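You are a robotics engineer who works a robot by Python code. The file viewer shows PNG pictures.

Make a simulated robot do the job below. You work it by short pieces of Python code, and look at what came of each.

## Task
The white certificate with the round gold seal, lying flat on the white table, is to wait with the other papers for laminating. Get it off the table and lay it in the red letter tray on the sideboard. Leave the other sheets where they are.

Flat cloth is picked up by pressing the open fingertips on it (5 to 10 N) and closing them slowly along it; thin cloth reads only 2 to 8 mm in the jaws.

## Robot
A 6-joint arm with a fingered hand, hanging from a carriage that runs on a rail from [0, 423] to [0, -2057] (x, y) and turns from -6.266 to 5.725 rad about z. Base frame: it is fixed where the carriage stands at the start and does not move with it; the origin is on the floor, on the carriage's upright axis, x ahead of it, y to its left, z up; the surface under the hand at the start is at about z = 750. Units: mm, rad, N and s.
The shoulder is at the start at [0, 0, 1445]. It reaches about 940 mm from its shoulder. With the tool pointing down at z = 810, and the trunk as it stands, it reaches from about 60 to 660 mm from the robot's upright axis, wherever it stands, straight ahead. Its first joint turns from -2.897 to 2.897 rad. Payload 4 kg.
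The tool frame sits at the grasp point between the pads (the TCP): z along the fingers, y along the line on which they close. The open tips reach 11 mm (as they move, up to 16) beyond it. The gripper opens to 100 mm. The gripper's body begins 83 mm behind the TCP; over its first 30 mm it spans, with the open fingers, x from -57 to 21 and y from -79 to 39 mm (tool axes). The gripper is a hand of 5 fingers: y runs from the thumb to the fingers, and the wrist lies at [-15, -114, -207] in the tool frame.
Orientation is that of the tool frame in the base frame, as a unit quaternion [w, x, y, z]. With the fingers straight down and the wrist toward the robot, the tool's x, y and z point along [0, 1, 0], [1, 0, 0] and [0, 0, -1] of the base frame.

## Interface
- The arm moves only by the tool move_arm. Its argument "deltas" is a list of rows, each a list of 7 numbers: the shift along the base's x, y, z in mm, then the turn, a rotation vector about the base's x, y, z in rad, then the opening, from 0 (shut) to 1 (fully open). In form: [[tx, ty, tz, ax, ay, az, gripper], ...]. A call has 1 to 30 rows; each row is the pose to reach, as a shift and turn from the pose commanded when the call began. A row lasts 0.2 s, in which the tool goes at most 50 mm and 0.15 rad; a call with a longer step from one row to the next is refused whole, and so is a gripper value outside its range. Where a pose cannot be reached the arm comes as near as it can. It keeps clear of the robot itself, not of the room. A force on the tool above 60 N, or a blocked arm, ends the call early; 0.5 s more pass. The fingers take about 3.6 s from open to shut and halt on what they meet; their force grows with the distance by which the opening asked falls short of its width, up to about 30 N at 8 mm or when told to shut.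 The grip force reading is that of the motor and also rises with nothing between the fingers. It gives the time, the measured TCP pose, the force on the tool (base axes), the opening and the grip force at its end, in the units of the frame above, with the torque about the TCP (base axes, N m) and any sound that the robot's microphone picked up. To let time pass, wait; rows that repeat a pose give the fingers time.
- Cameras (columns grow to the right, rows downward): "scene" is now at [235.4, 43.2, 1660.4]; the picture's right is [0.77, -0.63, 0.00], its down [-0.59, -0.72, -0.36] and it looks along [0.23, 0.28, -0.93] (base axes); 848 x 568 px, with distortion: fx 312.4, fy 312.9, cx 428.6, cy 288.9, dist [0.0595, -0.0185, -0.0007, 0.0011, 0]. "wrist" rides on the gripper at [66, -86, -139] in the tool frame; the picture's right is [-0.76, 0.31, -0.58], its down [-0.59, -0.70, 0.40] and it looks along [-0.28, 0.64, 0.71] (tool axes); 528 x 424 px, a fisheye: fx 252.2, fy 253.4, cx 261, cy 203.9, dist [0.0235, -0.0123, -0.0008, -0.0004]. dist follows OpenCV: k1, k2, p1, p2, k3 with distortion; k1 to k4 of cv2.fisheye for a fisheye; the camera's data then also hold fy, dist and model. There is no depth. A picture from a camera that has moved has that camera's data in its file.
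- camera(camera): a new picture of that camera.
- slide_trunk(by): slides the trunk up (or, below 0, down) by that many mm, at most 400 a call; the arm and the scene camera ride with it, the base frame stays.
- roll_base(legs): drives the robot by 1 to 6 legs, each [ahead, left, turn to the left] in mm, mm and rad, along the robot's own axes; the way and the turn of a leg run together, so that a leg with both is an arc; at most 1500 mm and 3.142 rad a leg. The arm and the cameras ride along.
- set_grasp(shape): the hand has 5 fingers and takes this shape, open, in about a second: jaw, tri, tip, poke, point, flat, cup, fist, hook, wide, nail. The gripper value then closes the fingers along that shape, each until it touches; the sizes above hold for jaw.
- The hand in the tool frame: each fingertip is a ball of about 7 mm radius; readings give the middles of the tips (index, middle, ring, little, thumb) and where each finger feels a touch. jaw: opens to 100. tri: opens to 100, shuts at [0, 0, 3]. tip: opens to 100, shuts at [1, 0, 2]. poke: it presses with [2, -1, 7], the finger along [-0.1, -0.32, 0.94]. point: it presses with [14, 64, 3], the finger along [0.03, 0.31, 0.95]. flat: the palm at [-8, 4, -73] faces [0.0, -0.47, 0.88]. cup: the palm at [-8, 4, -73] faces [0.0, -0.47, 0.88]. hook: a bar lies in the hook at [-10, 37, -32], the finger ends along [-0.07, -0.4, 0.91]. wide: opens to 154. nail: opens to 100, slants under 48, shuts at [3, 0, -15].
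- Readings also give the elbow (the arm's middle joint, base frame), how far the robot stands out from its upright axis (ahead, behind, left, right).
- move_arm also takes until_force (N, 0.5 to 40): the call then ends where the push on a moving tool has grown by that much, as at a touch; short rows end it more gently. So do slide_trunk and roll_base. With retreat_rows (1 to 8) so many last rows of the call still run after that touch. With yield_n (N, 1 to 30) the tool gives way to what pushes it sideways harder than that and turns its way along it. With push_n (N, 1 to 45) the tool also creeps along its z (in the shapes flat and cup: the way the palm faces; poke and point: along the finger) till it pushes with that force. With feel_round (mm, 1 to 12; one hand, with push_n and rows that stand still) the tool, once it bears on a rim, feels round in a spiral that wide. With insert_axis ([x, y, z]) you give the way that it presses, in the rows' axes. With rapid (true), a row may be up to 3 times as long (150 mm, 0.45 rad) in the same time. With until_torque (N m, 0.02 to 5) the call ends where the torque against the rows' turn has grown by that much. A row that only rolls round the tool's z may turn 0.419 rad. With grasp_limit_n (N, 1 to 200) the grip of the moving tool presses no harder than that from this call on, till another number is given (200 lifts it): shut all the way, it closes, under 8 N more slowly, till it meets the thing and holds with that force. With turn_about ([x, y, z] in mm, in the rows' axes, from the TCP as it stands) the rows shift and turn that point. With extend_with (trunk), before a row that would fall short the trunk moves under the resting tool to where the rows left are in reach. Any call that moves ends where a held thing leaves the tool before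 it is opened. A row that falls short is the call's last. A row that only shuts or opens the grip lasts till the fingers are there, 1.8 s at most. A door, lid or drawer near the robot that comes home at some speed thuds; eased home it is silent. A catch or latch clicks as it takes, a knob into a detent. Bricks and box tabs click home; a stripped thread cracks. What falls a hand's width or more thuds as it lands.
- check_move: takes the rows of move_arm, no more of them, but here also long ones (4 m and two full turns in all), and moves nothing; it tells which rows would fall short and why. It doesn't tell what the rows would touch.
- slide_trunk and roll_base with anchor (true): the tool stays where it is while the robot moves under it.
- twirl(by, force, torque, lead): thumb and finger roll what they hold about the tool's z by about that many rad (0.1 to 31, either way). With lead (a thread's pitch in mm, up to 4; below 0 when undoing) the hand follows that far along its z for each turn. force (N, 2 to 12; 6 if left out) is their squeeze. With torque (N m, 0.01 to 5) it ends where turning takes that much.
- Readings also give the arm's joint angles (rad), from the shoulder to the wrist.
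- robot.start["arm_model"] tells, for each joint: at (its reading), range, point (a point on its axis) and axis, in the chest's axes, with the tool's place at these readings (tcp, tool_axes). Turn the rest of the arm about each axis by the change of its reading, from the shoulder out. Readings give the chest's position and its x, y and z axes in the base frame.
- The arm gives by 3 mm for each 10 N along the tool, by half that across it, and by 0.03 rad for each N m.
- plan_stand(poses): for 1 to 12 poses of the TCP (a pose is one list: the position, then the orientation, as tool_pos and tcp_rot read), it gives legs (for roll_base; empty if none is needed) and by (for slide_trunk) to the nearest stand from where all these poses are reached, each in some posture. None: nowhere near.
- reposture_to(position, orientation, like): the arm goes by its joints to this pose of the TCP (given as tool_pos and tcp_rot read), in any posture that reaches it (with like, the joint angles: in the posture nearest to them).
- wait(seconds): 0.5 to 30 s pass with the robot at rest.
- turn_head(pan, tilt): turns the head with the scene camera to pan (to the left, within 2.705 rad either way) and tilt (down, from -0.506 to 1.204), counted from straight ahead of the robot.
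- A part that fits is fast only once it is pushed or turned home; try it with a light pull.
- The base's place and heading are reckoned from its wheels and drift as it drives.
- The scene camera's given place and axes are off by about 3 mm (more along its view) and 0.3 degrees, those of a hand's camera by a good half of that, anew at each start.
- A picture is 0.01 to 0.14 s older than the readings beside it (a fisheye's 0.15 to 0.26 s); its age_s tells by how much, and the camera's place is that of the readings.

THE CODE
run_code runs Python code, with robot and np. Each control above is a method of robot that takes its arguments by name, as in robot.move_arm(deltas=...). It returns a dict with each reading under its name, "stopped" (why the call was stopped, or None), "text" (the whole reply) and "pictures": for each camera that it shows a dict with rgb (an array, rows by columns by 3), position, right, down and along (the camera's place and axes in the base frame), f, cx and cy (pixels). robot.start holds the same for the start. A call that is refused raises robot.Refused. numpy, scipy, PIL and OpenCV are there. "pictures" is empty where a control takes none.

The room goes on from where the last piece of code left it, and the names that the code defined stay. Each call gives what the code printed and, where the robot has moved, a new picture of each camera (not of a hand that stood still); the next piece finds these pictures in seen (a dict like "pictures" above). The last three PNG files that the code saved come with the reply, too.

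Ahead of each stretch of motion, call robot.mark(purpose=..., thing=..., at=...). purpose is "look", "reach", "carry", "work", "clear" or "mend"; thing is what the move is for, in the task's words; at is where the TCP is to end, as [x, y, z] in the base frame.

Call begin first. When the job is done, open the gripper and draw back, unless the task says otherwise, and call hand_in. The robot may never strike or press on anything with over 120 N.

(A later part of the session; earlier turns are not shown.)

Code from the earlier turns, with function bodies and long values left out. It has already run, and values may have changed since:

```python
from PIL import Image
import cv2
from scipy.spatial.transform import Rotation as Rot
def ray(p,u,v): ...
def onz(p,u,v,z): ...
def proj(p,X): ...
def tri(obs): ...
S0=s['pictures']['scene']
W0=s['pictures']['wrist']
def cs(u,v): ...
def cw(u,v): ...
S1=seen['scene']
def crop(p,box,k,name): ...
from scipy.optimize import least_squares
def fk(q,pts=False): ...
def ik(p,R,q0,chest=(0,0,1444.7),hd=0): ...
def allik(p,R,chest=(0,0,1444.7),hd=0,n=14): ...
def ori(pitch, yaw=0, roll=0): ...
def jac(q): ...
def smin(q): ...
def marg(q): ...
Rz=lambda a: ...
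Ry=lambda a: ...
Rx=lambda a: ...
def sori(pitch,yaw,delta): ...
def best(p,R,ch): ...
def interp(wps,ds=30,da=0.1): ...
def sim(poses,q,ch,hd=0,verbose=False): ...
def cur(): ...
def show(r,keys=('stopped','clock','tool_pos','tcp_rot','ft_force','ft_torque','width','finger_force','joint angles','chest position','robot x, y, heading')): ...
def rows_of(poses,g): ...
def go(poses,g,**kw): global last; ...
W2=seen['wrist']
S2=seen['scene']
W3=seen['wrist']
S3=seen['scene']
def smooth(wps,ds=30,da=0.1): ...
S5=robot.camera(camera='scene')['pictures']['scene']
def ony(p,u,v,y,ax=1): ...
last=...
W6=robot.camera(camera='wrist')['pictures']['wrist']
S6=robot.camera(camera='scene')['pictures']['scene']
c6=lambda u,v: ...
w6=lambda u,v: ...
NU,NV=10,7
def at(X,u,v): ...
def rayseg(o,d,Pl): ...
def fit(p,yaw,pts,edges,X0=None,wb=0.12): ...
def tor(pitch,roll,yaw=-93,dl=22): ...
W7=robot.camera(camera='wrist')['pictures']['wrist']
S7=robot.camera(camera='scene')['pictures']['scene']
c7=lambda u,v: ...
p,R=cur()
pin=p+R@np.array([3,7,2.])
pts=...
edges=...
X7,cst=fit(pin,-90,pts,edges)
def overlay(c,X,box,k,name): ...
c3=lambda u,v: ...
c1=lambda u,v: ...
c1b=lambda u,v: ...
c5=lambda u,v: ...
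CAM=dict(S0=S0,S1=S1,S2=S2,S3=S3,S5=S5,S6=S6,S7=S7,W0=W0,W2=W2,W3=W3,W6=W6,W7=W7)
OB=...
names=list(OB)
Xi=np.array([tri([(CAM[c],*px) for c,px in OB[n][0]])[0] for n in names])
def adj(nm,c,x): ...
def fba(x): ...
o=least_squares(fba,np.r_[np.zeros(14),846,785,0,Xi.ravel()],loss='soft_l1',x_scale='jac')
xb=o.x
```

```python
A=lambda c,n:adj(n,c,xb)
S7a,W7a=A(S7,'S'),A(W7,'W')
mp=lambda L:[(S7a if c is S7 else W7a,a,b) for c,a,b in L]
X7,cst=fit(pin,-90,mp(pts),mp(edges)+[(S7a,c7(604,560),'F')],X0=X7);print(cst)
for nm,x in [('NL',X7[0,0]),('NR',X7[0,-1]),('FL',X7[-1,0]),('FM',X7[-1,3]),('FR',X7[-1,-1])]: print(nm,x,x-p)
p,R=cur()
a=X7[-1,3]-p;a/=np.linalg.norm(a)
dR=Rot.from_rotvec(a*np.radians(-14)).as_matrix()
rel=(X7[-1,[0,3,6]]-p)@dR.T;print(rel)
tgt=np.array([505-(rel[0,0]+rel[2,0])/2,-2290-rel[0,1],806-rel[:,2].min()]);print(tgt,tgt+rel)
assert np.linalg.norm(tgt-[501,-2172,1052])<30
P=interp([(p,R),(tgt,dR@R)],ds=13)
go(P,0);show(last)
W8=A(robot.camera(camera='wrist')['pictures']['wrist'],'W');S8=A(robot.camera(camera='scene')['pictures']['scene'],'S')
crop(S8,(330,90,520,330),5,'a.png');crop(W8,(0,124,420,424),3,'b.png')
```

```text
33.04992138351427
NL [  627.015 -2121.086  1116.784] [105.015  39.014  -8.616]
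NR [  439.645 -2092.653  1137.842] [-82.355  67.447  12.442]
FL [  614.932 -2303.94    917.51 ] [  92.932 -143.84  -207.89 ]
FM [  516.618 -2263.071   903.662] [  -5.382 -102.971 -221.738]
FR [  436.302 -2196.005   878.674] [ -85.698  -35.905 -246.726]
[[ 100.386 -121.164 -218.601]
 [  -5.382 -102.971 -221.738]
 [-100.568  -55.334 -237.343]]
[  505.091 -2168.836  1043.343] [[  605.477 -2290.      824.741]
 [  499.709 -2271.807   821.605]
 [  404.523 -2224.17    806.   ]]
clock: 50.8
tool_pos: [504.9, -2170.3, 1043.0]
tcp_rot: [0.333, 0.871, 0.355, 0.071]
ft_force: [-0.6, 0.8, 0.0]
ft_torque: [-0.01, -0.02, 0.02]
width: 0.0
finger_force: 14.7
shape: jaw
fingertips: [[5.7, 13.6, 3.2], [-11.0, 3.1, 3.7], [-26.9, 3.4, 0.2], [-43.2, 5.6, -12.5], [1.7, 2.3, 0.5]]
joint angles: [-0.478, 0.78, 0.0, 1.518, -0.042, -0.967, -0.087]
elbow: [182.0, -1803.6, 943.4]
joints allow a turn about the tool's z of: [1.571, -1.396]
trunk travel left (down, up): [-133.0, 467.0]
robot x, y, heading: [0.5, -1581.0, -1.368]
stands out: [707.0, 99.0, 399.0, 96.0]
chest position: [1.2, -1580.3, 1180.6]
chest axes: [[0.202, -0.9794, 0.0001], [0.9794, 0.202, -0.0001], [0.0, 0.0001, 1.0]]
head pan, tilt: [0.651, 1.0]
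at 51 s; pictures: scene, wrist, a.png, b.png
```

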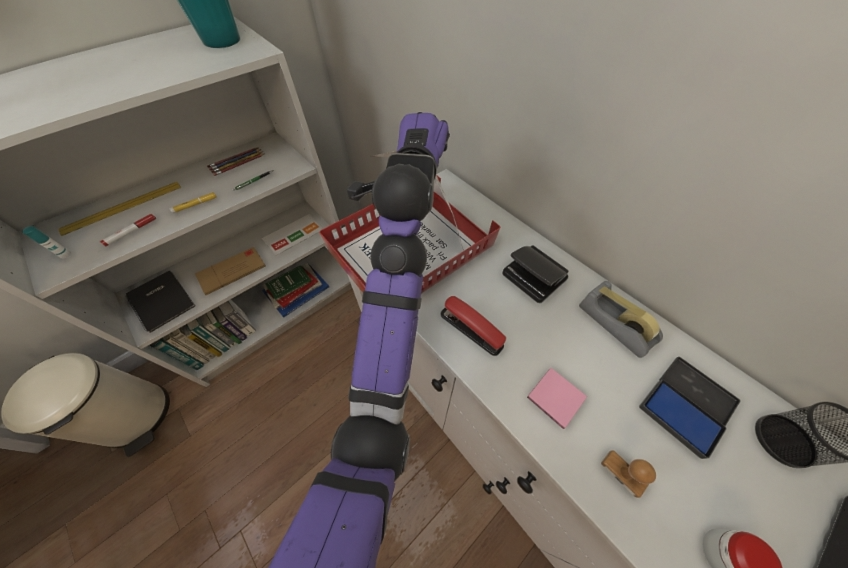

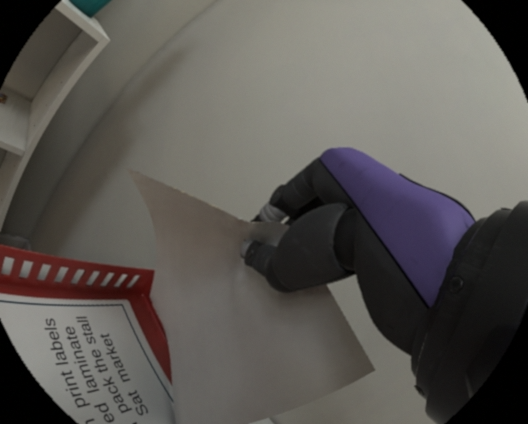

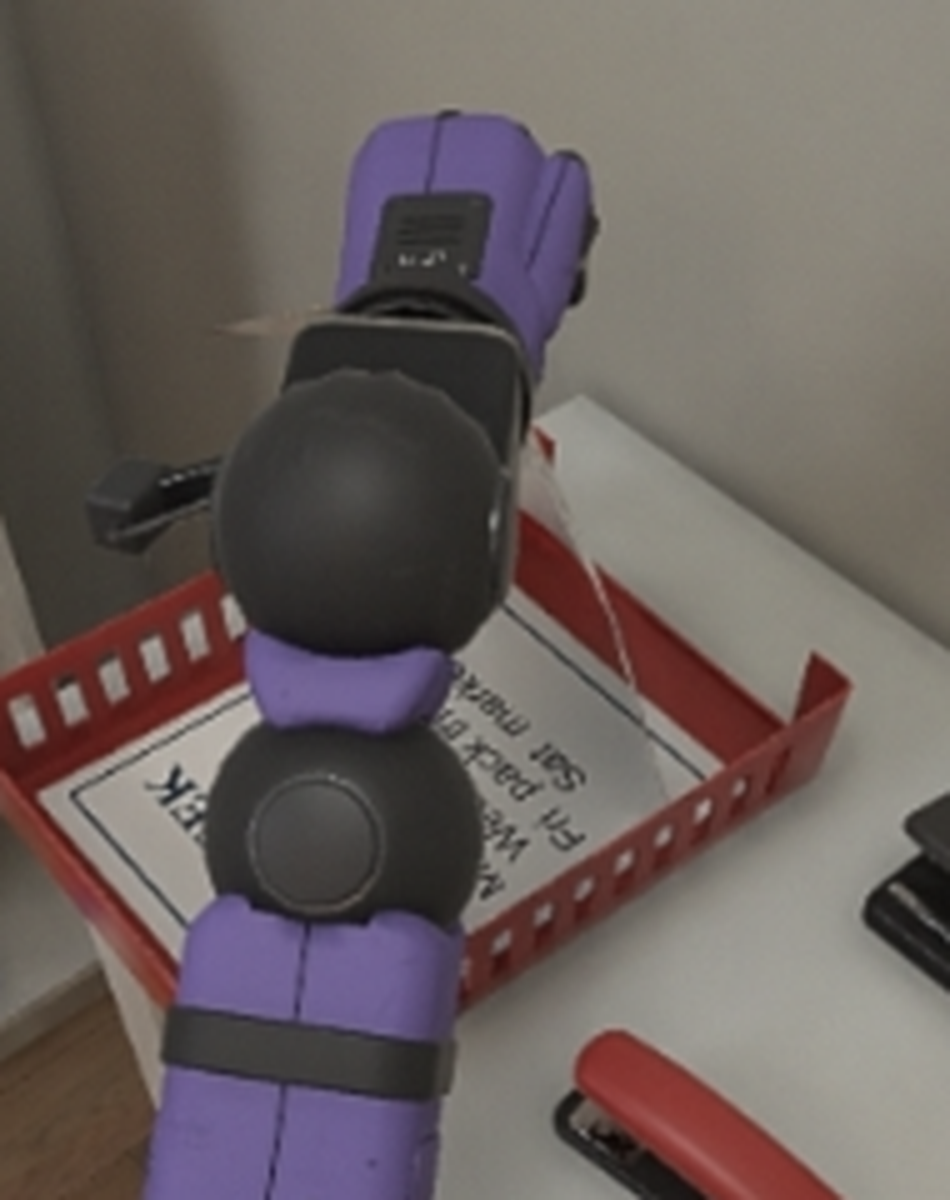

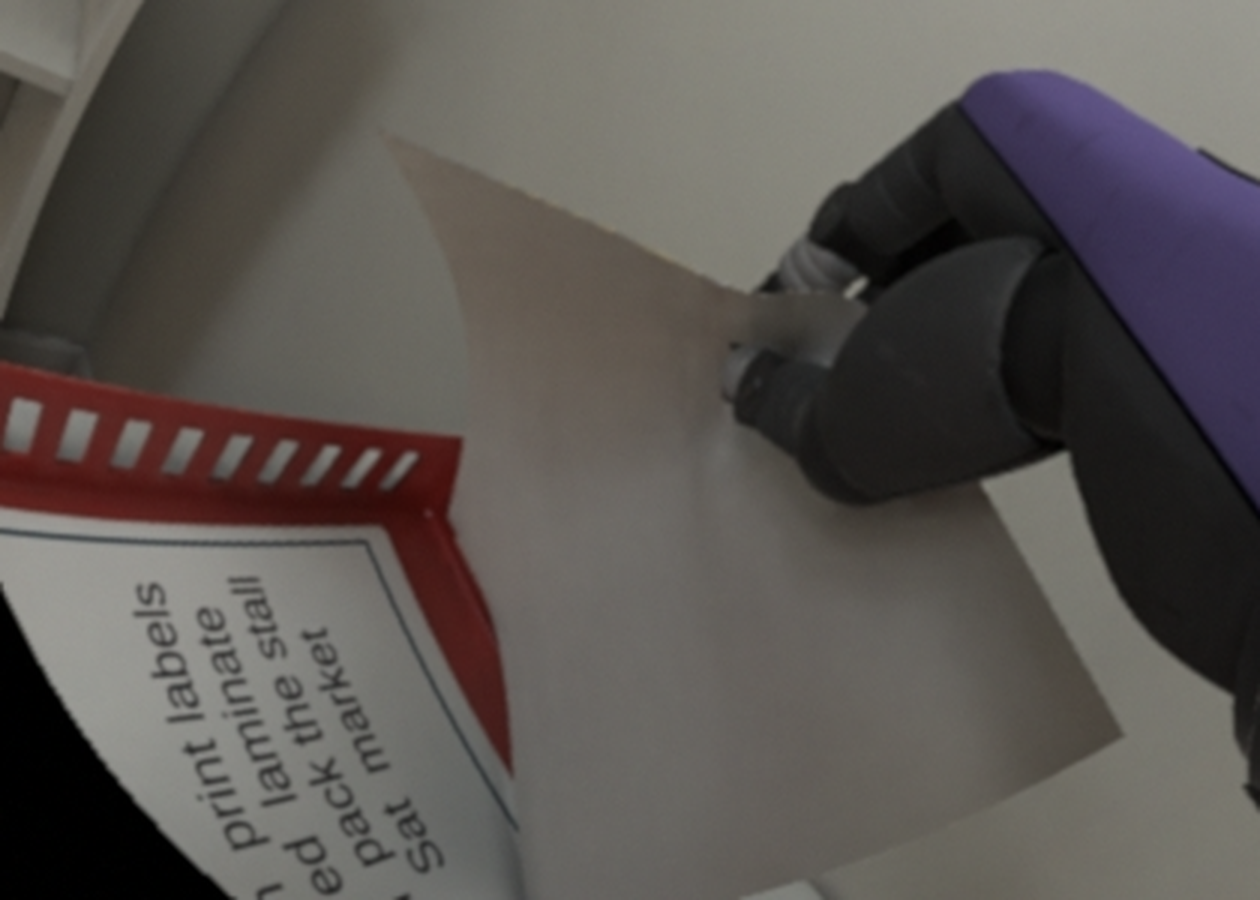

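```python
print('frame corner',tri([(S7a,*c7(463,570)),(W7a,*w6(306,672)),(W8,*w6(366,542))]),'NL',onz(S8,320,232,861))
p,R=cur()
Re=tor(42,-27)
sl=lambda u:Rot.from_rotvec(u*Rot.from_matrix(Re@R.T).as_rotvec()).as_matrix()@R
P=smooth([(p,R),((508,-2115,1018),sl(0.25)),((511,-2075,985),sl(0.55)),((513,-2060,920),Re)],ds=13,da=0.05)
print(len(P),sim(P,np.array(last['joint angles']),(1,-1580,1180.6),-1.368))
go(P,0);show(last)
W9=A(robot.camera(camera='wrist')['pictures']['wrist'],'W');S9=A(robot.camera(camera='scene')['pictures']['scene'],'S')
crop(S9,(290,140,520,340),5,'a.png');crop(W9,(0,124,420,424),3,'b.png')
```

```text
frame corner (array([  605.156, -2252.417,   802.739]), [np.float64(0.8537869117444982), np.float64(0.8338025195694507), np.float64(1.5587097324457597)]) NL [  639.447 -1969.761   861.   ]
14 (array([-0.813,  0.465,  0.   ,  1.664,  0.627, -0.678, -0.387]), {'err': np.float64(0.0), 'step': np.float64(0.07), 'trav': np.float64(2.3), 'marg': np.float64(0.83), 'smin': np.float64(-0.21)})
clock: 54.7
tool_pos: [512.2, -2059.6, 918.9]
tcp_rot: [0.349, 0.898, 0.26, 0.066]
ft_force: [-0.4, -0.3, 0.1]
ft_torque: [-0.02, 0.03, 0.0]
width: 0.0
finger_force: 15.2
shape: jaw
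fingertips: [[5.7, 13.6, 3.2], [-11.0, 3.1, 3.7], [-26.9, 3.4, 0.2], [-43.2, 5.6, -12.5], [1.7, 2.3, 0.5]]
joint angles: [-0.815, 0.466, 0.0, 1.663, 0.635, -0.679, -0.391]
elbow: [171.3, -1684.3, 865.7]
joints allow a turn about the tool's z of: [1.047, -1.571]
trunk travel left (down, up): [-133.0, 467.0]
robot x, y, heading: [0.5, -1581.0, -1.368]
stands out: [594.0, 100.0, 429.0, 100.0]
chest position: [1.6, -1580.1, 1180.6]
chest axes: [[0.202, -0.9794, 0.0001], [0.9794, 0.202, 0.0003], [-0.0003, 0.0, 1.0]]
head pan, tilt: [0.651, 1.0]
at 55 s; pictures: scene, wrist, a.png, b.png
```

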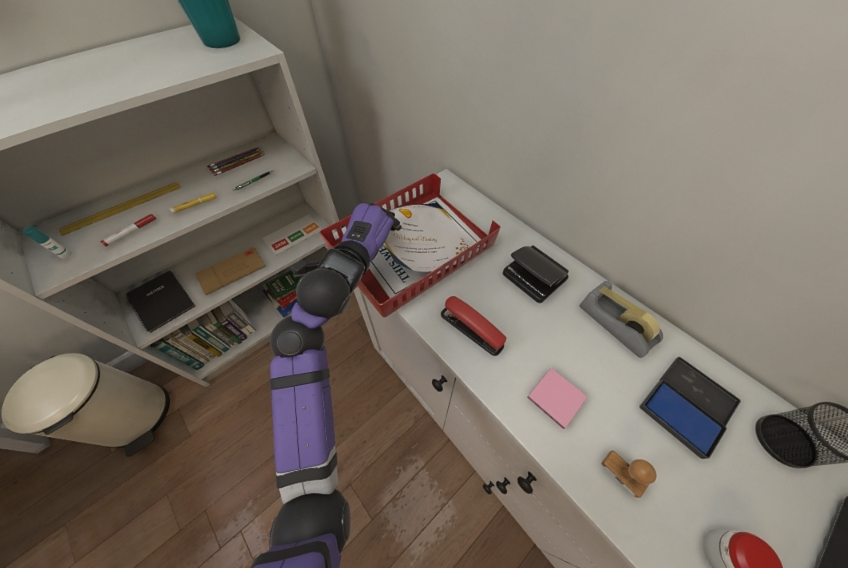

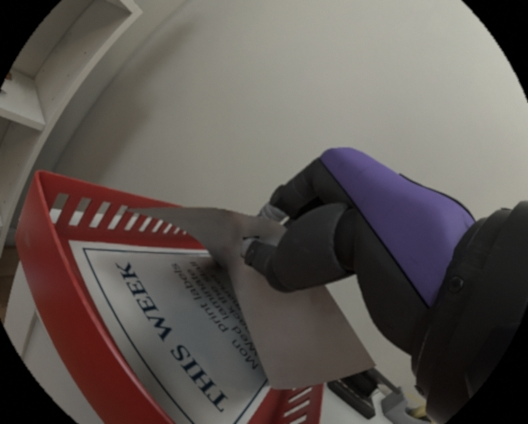

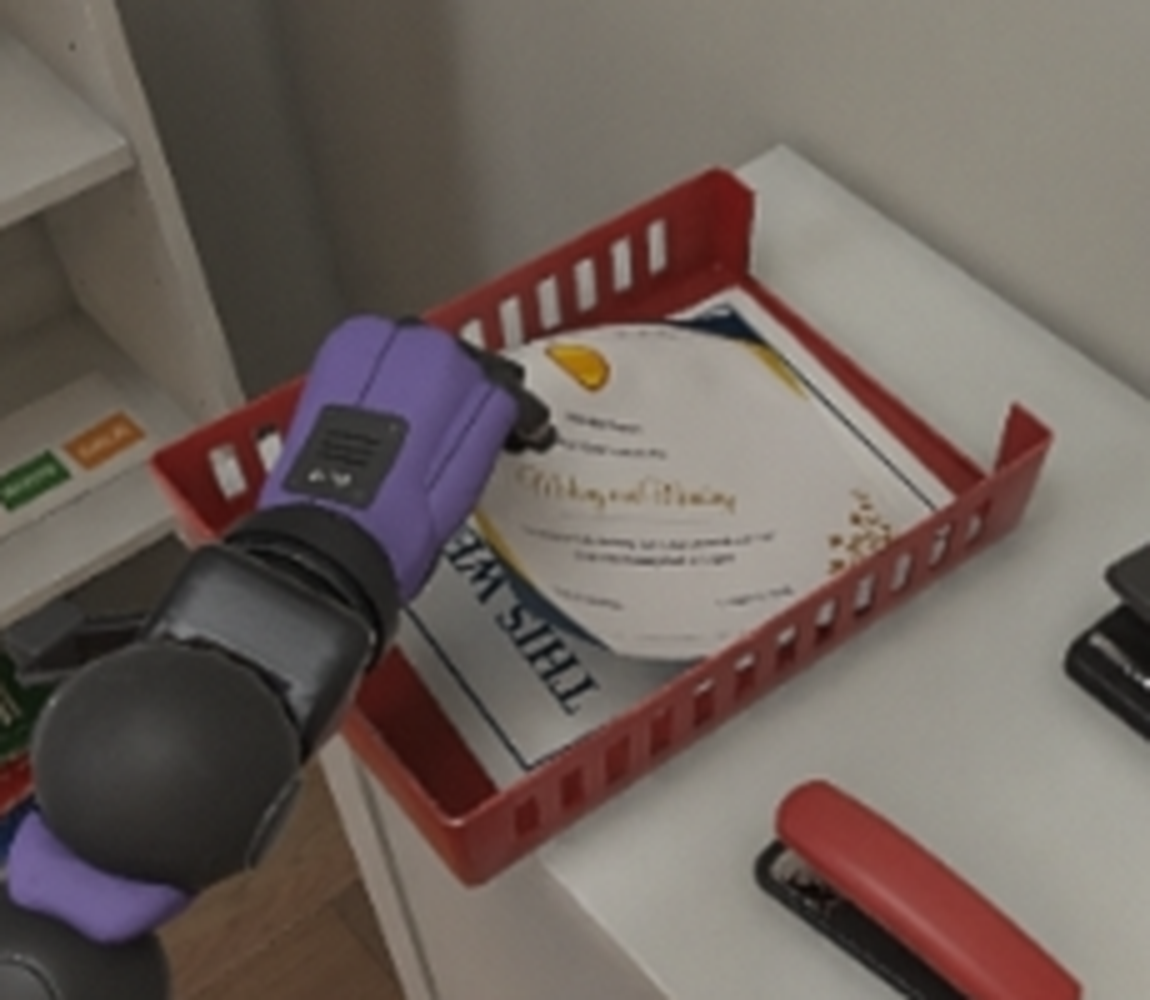

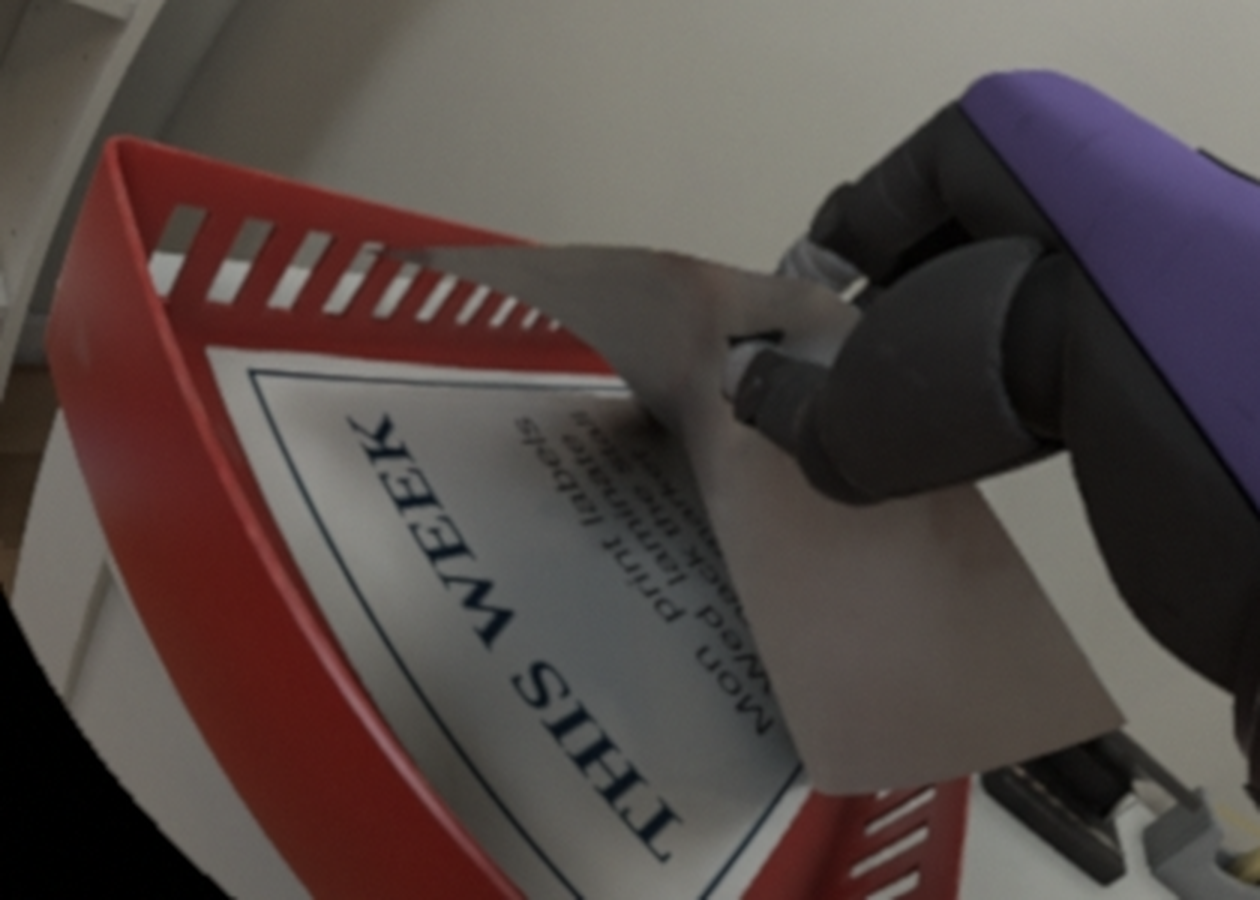

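```python
c9=lambda u,v:(290+(u+.5)/5-.5,140+(v+.5)/5-.5)
print('under before: FL frame',onz(S7a,*c7(463,570),803),'NL frame',onz(S8,*c7(71,795),803),'NL paper',onz(S8,*c7(36,792),803),'FL paper',onz(S7a,*c7(476,553),803))
print('under now: FL frame',onz(S9,*c9(725,304),803),'NL frame',onz(W9,*w6(252,371),803),'NR frame',onz(S9,*c9(529,769),803),'FL paper',onz(S9,*c9(737,286),803),'NL paper',onz(W9,*w6(206,348),803),'far edge',onz(S9,*c9(955,496),803))
print('lip',onz(S9,*c9(750,280),805),onz(S9,*c9(985,475),805))
print('cert FL',onz(S9,*c9(729,310),804),'far edge',onz(S9,*c9(806,398),804),'orn',onz(S9,*c9(890,535),804))
p,R=cur();pin=p+R@np.array([3,7,2.])
pts9=[(S9,c9(729,310),(279,108)),(W9,w6(1127,720),(0,-108)),(W9,w6(378,251),(0,108)),(S9,c9(580,366),(139.5,44)),(S9,c9(620,654),(70,-108)),(S9,c9(806,398),(279,25))]
ed9=[(S9,c9(*a),'L') for a in [(660,323),(580,327),(510,347)]]+[(S9,c9(700,657),'R')]+[(W9,w6(*a),'R') for a in [(1000,765),(900,790),(820,793)]]+[(W9,w6(*a),'L') for a in [(500,287),(590,345)]]+[(W9,w6(*a),'N') for a in [(600,247),(760,272),(980,483)]]
X9,cst=fit(pin,-93,pts9,ed9);print(cst)
print(X9[:,0]);print(X9[:,3]);print(X9[:,-1])
overlay(S9,X9,(290,140,520,340),5,'a.png');overlay(W9,X9,(0,124,420,424),2,'b.png')
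print('NL rim',tri([(W9,*w6(112,138)),(S9,*c9(148,460))]))
```

```text
under before: FL frame [  606.037 -2252.791   803.   ] NL frame [  611.435 -2000.856   803.   ] NL paper [  624.324 -1988.843   803.   ] FL paper [  611.548 -2267.08    803.   ]
under now: FL frame [  593.33  -2287.336   803.   ] NL frame [  624.112 -2039.242   803.   ] NR frame [  424.253 -2016.487   803.   ] FL paper [  599.742 -2302.128   803.   ] NL paper [  633.691 -2025.516   803.   ] far edge [  410.708 -2281.524   803.   ]
lip [  596.887 -2309.327   805.   ] [  409.401 -2301.843   805.   ]
cert FL [  587.469 -2285.05    804.   ] far edge [  510.336 -2271.058   804.   ] orn [  413.702 -2237.637   804.   ]
85.48518799778468
[[  598.009 -2023.137   877.178]
 [  609.654 -2051.431   881.772]
 [  611.118 -2081.47    874.593]
 [  608.048 -2109.575   861.465]
 [  607.171 -2139.169   851.108]
 [  606.55  -2169.272   841.88 ]
 [  604.794 -2199.417   832.72 ]
 [  601.094 -2228.094   820.205]
 [  596.957 -2257.071   808.594]
 [  592.526 -2287.011   800.03 ]]
[[  515.813 -2036.67    940.83 ]
 [  514.416 -2062.089   923.028]
 [  513.382 -2084.343   901.85 ]
 [  513.201 -2105.915   880.12 ]
 [  510.477 -2131.342   863.323]
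 [  505.484 -2158.878   850.773]
 [  500.434 -2186.547   838.248]
 [  495.774 -2213.992   824.817]
 [  491.473 -2241.179   810.636]
 [  487.533 -2268.052   795.763]]
[[  408.26  -2027.84    929.362]
 [  410.581 -2041.456   901.639]
 [  412.39  -2056.477   874.333]
 [  414.002 -2075.179   849.445]
 [  414.3   -2097.062   827.248]
 [  411.117 -2123.613   811.258]
 [  405.962 -2151.706   798.932]
 [  400.013 -2180.215   788.115]
 [  393.824 -2208.872   777.905]
 [  387.631 -2237.58    767.918]]
NL rim (array([  637.504, -1967.297,   866.31 ]), [np.float64(0.5137556248491137), np.float64(0.5137556248488733)])
at 55 s; pictures: a.png, b.png
```

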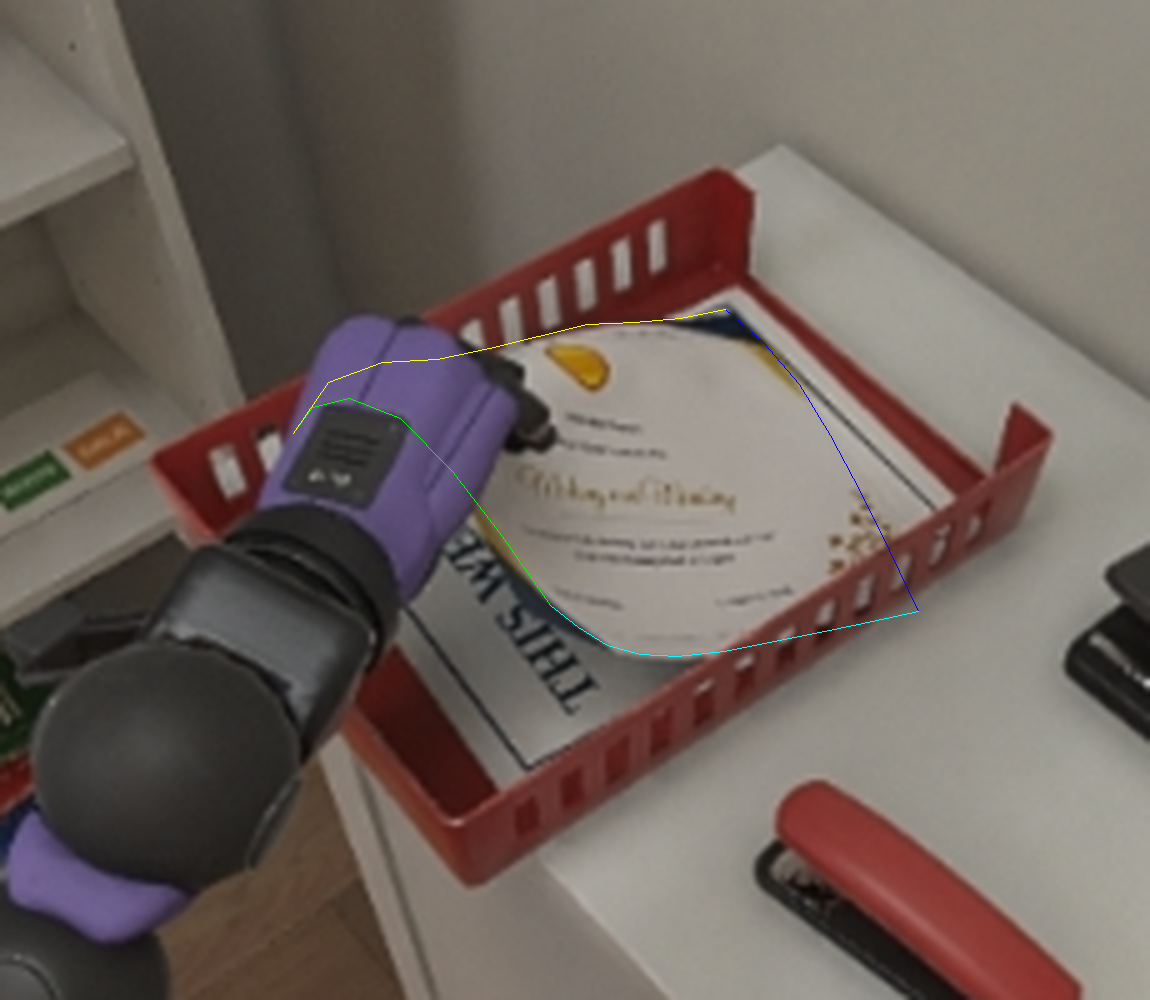

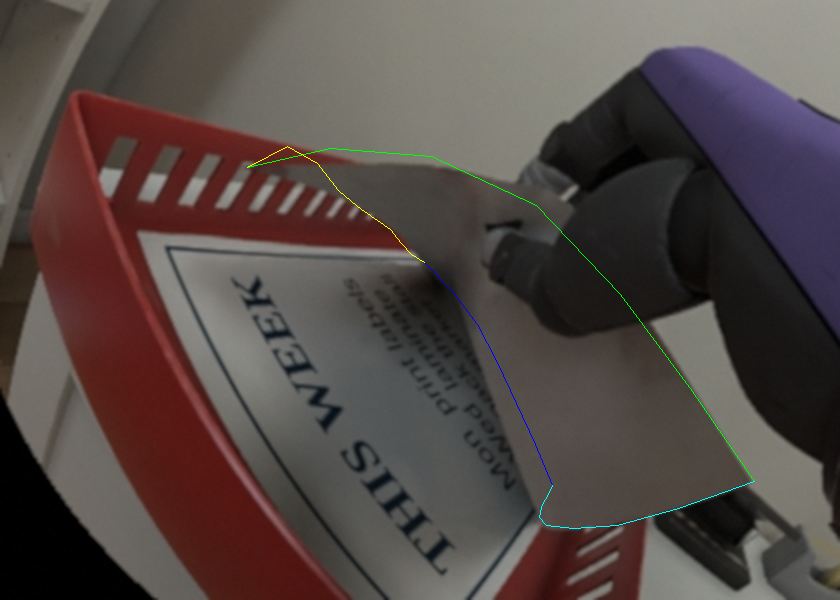

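```python
p,R=cur()
def toolpt(c,px,x,p,R):
    o=R.T@(c['position']-p);d=R.T@ray(c,*px);return o+d*(x-o[0])/d[0]
for px in [(245,250),(258,258),(275,270),(305,250),(335,235),(355,235),(245,265),(268,280),(280,292),(310,288),(353,275),(375,325),(410,355)]:
    print(px,[toolpt(W9,px,x,p,R).round(0) for x in (-10,0,10)])
# conservative hand model: spheres (centre, radius) in the tool frame
def hand(op=0):
    tip=np.array([1,2-60*op,1.]);b=np.array([0,-35,-85.]);m=np.array([0,-24-22*op,-42.])
    L=[(tip+(m-tip)*u,8+8*u) for u in np.linspace(0,1,8)]+[(m+(b-m)*u,16+3*u) for u in np.linspace(0,1,8)]
    L+=[(np.array([-15,-114,-207.])+np.array([0,.6,.8])*t,31 if t>50 else 45) for t in (0,30,60,80,100,120)]
    L+=[(np.array([66,-86,-139.]),22)]
    return L
wa,wb=np.array([391,-1960,865.]),np.array([641,-1970,865.])
def clear(p,R,op=0):
    out=[]
    for c,r_ in hand(op):
        X=p+R@c;t=np.clip((X-wa)[:2]@(wb-wa)[:2]/np.sum((wb-wa)**2),0,1);Q=wa+t*(wb-wa);Q[2]=min(865,X[2])
        out.append(np.linalg.norm(X-Q)-r_)
    return round(min(out))
for pit in (42,50,58,66):
    print(pit,[(z,clear(np.array([512,-2044,z]),tor(pit,-27,-87)),clear(np.array([512,-2044,z]),tor(pit,-27,-87),0.35)) for z in (850,860,870,880)],[(z,clear(np.array([512,-2003,z]),tor(pit,-27,-87),0.35)) for z in (890,900,910)])
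```

```text
(245, 250) [array([-10.,  23.,  46.]), array([ 0.,  9., 22.]), array([10., -5., -2.])]
(258, 258) [array([-10.,   6.,  15.]), array([ 0., -6., -5.]), array([ 10., -18., -25.])]
(275, 270) [array([-10., -12., -14.]), array([  0., -22., -31.]), array([ 10., -31., -47.])]
(305, 250) [array([-10.,  -4., -40.]), array([  0., -15., -53.]), array([ 10., -26., -66.])]
(335, 235) [array([-10.,  -2., -63.]), array([  0., -13., -73.]), array([ 10., -24., -83.])]
(355, 235) [array([-10.,  -8., -77.]), array([  0., -18., -85.]), array([ 10., -28., -93.])]
(245, 265) [array([-10.,   4.,  33.]), array([ 0., -8., 11.]), array([ 10., -19., -12.])]
(268, 280) [array([-10., -19., -10.]), array([  0., -27., -27.]), array([ 10., -36., -44.])]
(280, 292) [array([-10., -30., -27.]), array([  0., -37., -42.]), array([ 10., -45., -56.])]
(310, 288) [array([-10., -32., -52.]), array([  0., -39., -63.]), array([ 10., -46., -75.])]
(353, 275) [array([-10., -31., -78.]), array([  0., -38., -86.]), array([ 10., -45., -94.])]
(375, 325) [array([-10., -56., -92.]), array([  0., -60., -98.]), array([  10.,  -64., -105.])]
(410, 355) [array([ -10.,  -68., -107.]), array([   0.,  -70., -111.]), array([  10.,  -73., -116.])]
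42 [(850, 10, 9), (860, 18, 16), (870, 26, 23), (880, 34, 30)] [(890, 15), (900, 24), (910, 33)]
50 [(850, 20, 18), (860, 27, 24), (870, 34, 29), (880, 41, 35)] [(890, 18), (900, 26), (910, 34)]
58 [(850, 29, 26), (860, 35, 30), (870, 41, 35), (880, 47, 41)] [(890, 20), (900, 27), (910, 35)]
66 [(850, 37, 32), (860, 42, 36), (870, 47, 41), (880, 53, 47)] [(890, 21), (900, 28), (910, 36)]
at 55 s; pictures: none, as the robot has not moved
```

```python
p,R=cur()
Rf=tor(47,-19,-84);pf=np.array([518,-2041,858.])
print(clear(pf,Rf),clear(pf,Rf,0.35))
sl=lambda u:Rot.from_rotvec(u*Rot.from_matrix(Rf@R.T).as_rotvec()).as_matrix()@R
P=smooth([(p,R),((516,-2046,892),sl(0.6)),(pf,Rf)],ds=9,da=0.04)
robot.mark(purpose='carry',thing='white certificate, into the red letter tray',at=pf.tolist())
go(P,0);show(last)
W10=A(robot.camera(camera='wrist')['pictures']['wrist'],'W');S10=A(robot.camera(camera='scene')['pictures']['scene'],'S')
crop(S10,(290,140,520,340),5,'a.png');crop(W10,(0,124,420,424),3,'b.png')
```

```text
16 13
clock: 56.8
tool_pos: [518.9, -2040.7, 858.4]
tcp_rot: [0.318, 0.899, 0.268, 0.135]
ft_force: [-0.1, -0.9, 1.0]
ft_torque: [-0.08, 0.01, -0.01]
width: 0.0
finger_force: 15.4
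shape: jaw
fingertips: [[5.7, 13.6, 3.2], [-11.0, 3.1, 3.7], [-26.9, 3.4, 0.2], [-43.2, 5.6, -12.5], [1.7, 2.3, 0.5]]
joint angles: [-0.775, 0.358, 0.0, 1.63, 0.426, -0.611, -0.098]
elbow: [138.8, -1675.7, 843.0]
joints allow a turn about the tool's z of: [1.222, -1.92]
trunk travel left (down, up): [-133.0, 467.0]
robot x, y, heading: [0.5, -1581.0, -1.368]
stands out: [580.0, 100.0, 435.0, 100.0]
chest position: [1.3, -1580.0, 1180.6]
chest axes: [[0.202, -0.9794, -0.0001], [0.9794, 0.202, 0.0001], [-0.0001, -0.0001, 1.0]]
head pan, tilt: [0.651, 1.002]
at 57 s; pictures: scene, wrist, a.png, b.png
```

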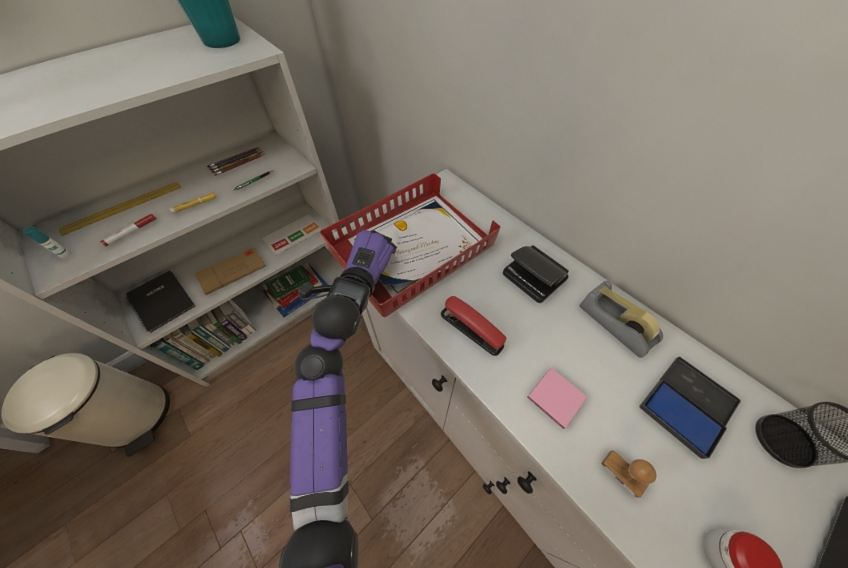

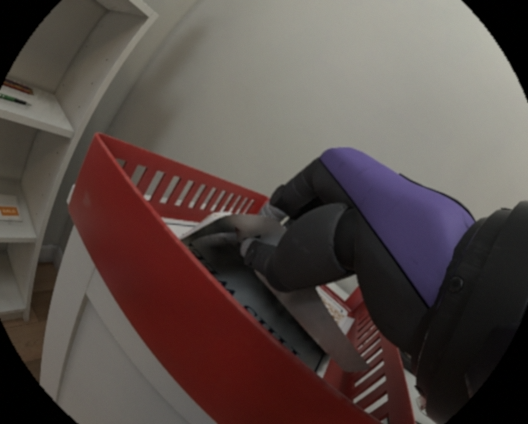

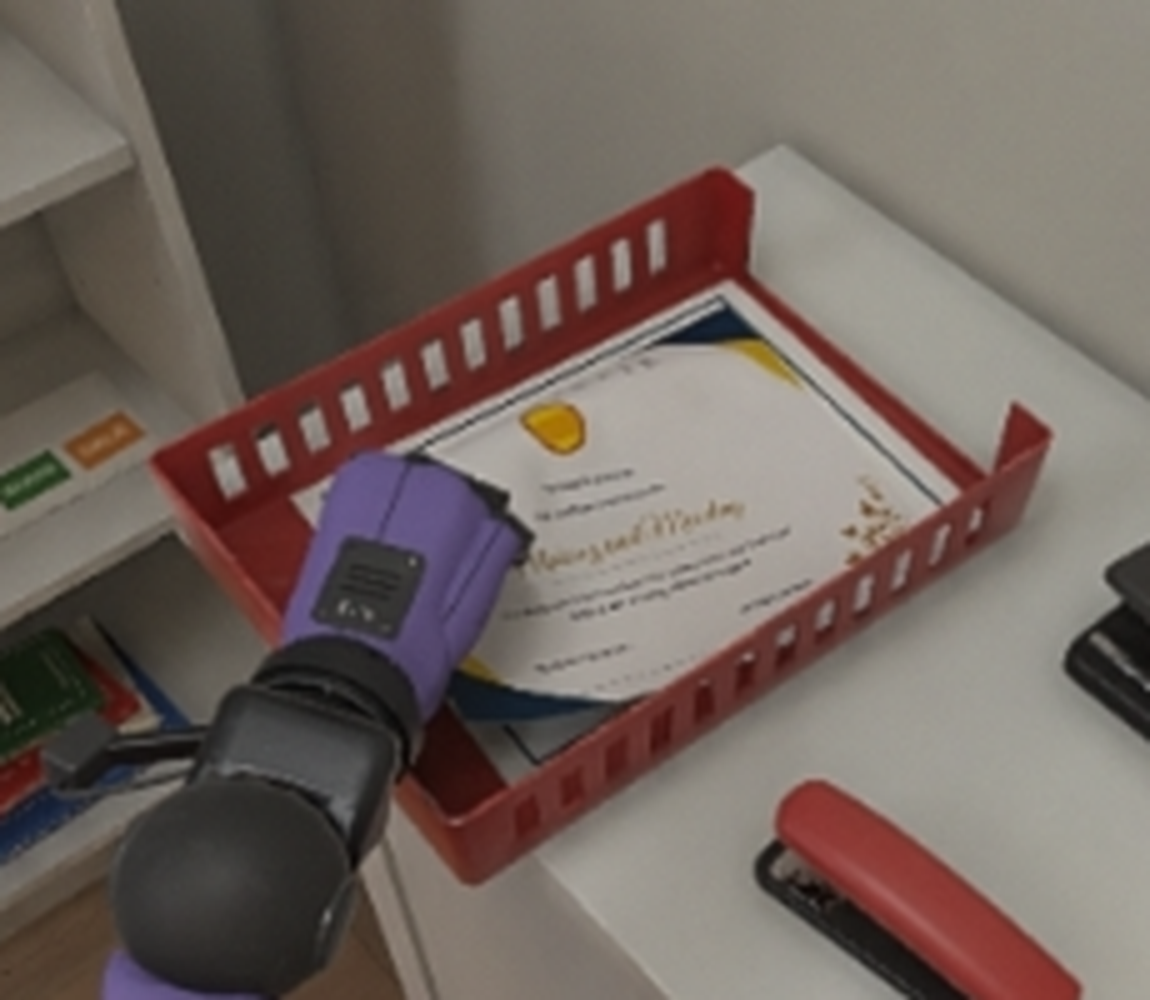

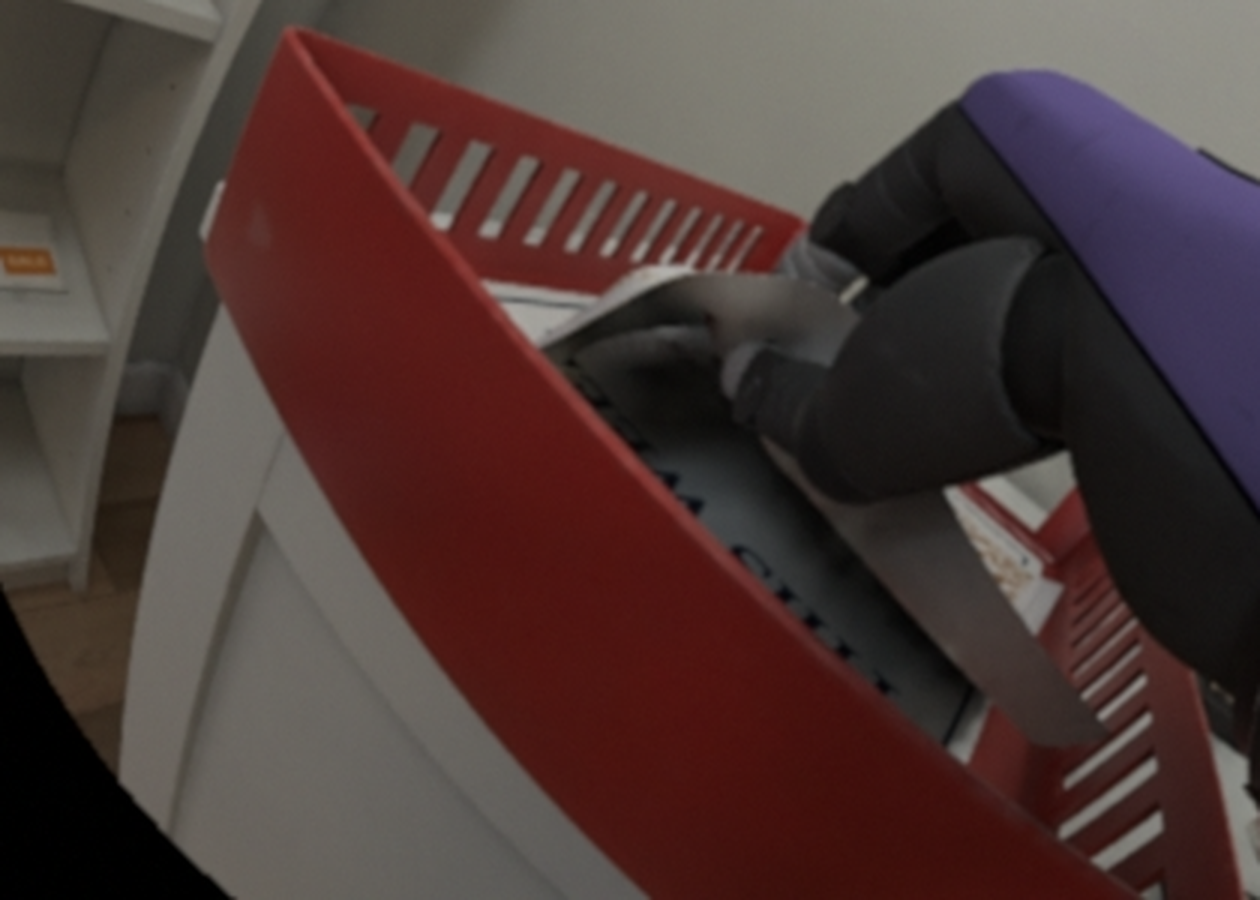

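```python
print('cert FL',onz(S10,*c9(725,304),804),'far edge',onz(S10,*c9(803,388),804),'under FL frame',onz(S10,*c9(721,295),803),'NR frame',onz(S10,*c9(537,764),803))
p,R=cur()
R2=tor(62,-15,-84);p2=np.array([520,-2022,882.])
P=[(p,R),(p+[0,0,1],R),(p+[0,0,2],R)]+interp([(p+[0,0,2],R),(p2,R2)],ds=5,da=0.036)
G=np.minimum(0.6,np.arange(1,len(P)+1)*0.06)
cl=[clear(a,b,g*1.1) for (a,b),g in zip(P,G)];print(cl,p2+R2@np.array([0,-38,3.]))
assert min(cl)>=8
robot.mark(purpose='clear',thing='white certificate in the red letter tray',at=[480,-1900,1000])
go(P,G);show(last)
W11=A(robot.camera(camera='wrist')['pictures']['wrist'],'W');S11=A(robot.camera(camera='scene')['pictures']['scene'],'S')
crop(S11,(290,140,520,340),5,'a.png');crop(W11,(0,124,420,424),3,'b.png')
```

```text
cert FL [  592.601 -2286.567   804.   ] far edge [  516.863 -2274.916   804.   ] under FL frame [  600.307 -2290.474   803.   ] NR frame [  424.077 -2020.882   803.   ]
[16, 16, 16, 18, 18, 17, 17, 17, 16, 14, 14] [  508.02  -1991.727   862.175]
clock: 59.9
tool_pos: [518.7, -2021.5, 881.7]
tcp_rot: [0.204, 0.94, 0.22, 0.163]
ft_force: [0.1, 0.6, -0.2]
ft_torque: [-0.01, 0.0, -0.01]
width: 59.0
finger_force: 0.1
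shape: jaw
fingertips: [[6.5, 37.3, 3.7], [-10.8, 37.4, 3.9], [-28.2, 37.3, -0.8], [-43.5, 37.7, -13.7], [0.2, -38.0, 3.9]]
joint angles: [-0.82, 0.463, 0.0, 1.695, 0.656, -0.942, -0.14]
elbow: [166.1, -1684.1, 862.1]
joints allow a turn about the tool's z of: [0.698, -1.571]
trunk travel left (down, up): [-133.0, 467.0]
robot x, y, heading: [0.5, -1581.0, -1.368]
stands out: [587.0, 100.0, 443.0, 100.0]
chest position: [1.1, -1580.0, 1180.6]
chest axes: [[0.202, -0.9794, -0.0001], [0.9794, 0.202, -0.0001], [0.0001, -0.0001, 1.0]]
head pan, tilt: [0.651, 1.0]
at 60 s; pictures: scene, wrist, a.png, b.png
```

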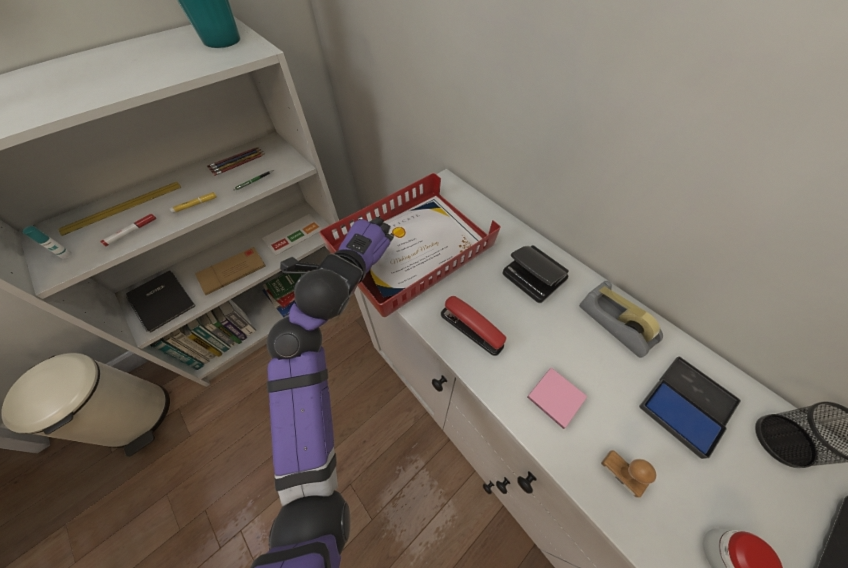

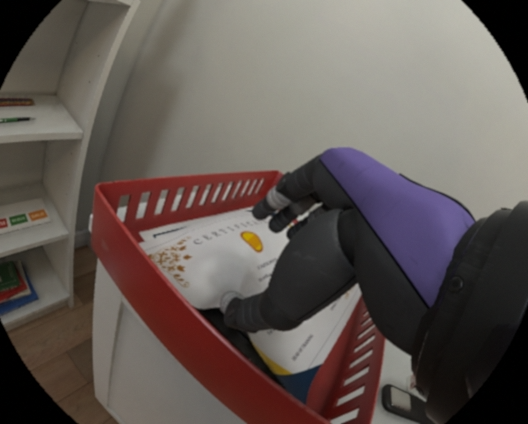

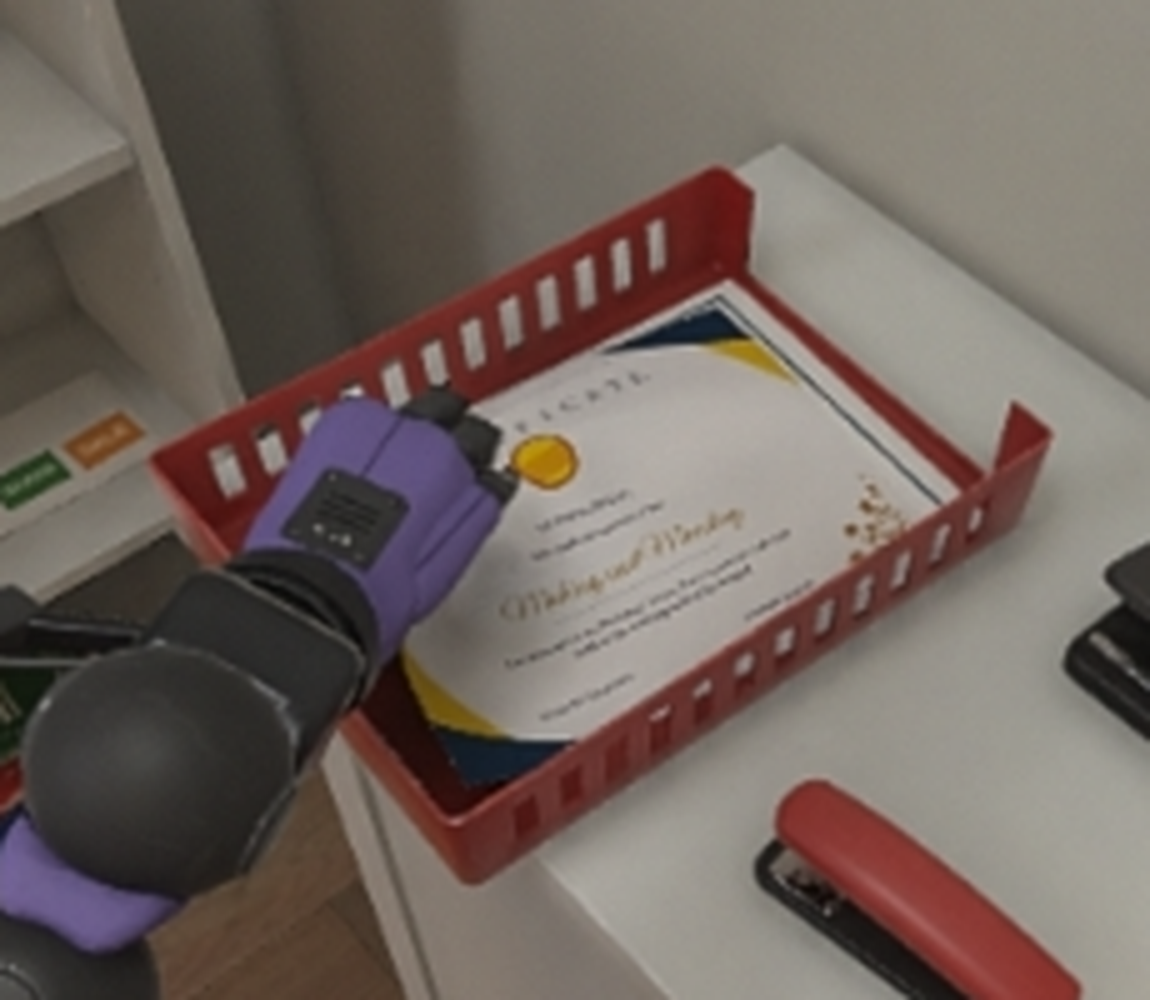

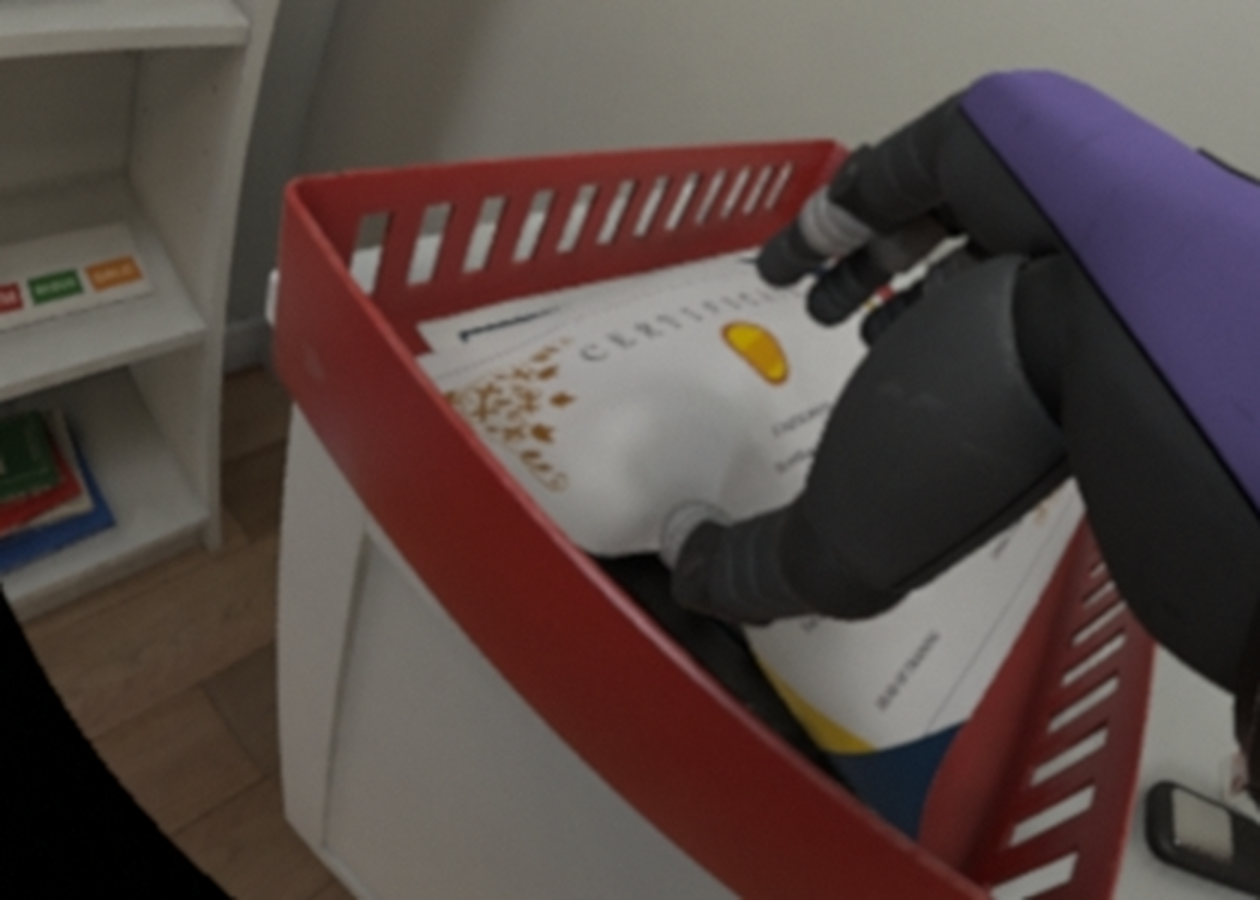

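```python
p,R=cur()
P=smooth([(p,R),(p+[0,14,12],R),(p+[-3,50,50],R),((480,-1900,985),tor(62,-15,-72))],ds=14,da=0.05)
G=np.clip(0.6+0.06*(np.arange(len(P))-2),0.6,1);G[-1]=1
cl=[clear(a,b,g*1.1) for (a,b),g in zip(P,G)];print(cl)
c=robot.check_move(deltas=rows_of(P,G));print(c['text'])
assert min(cl)>=8 and 'every row is in reach' in c['text']
go(P,G);show(last)
W12=A(robot.camera(camera='wrist')['pictures']['wrist'],'W');S12=A(robot.camera(camera='scene')['pictures']['scene'],'S')
crop(S12,(290,140,520,340),5,'a.png');crop(W12,(0,124,420,424),3,'b.png')
```

```text
[9, 10, 20, 32, 45, 59, 72, 86, 99, 111, 123, 134]
would fall short: row 10, 11, 12 (row 10: joint 4 at its end (1 is at the shoulder); short by 5.0 mm and 0.017 rad; another posture of the arm reaches the last pose; with extend_with the robot looks for a place from which the rows are in reach)
fingertips at the last pose, as now bent (base frame): [[506.0, -1924.0, 1000.0], [494.0, -1935.0, 996.0], [479.0, -1945.0, 996.0], [462.0, -1953.0, 1006.0], [463.0, -1873.0, 966.0]]
Traceback (most recent call last):
  File "code33", line 6, in <module>
    assert min(cl)>=8 and 'every row is in reach' in c['text']
           ^^^^^^^^^^^^^^^^^^^^^^^^^^^^^^^^^^^^^^^^^^^^^^^^^^^
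AssertionError
at 60 s; pictures: scene, wrist
```

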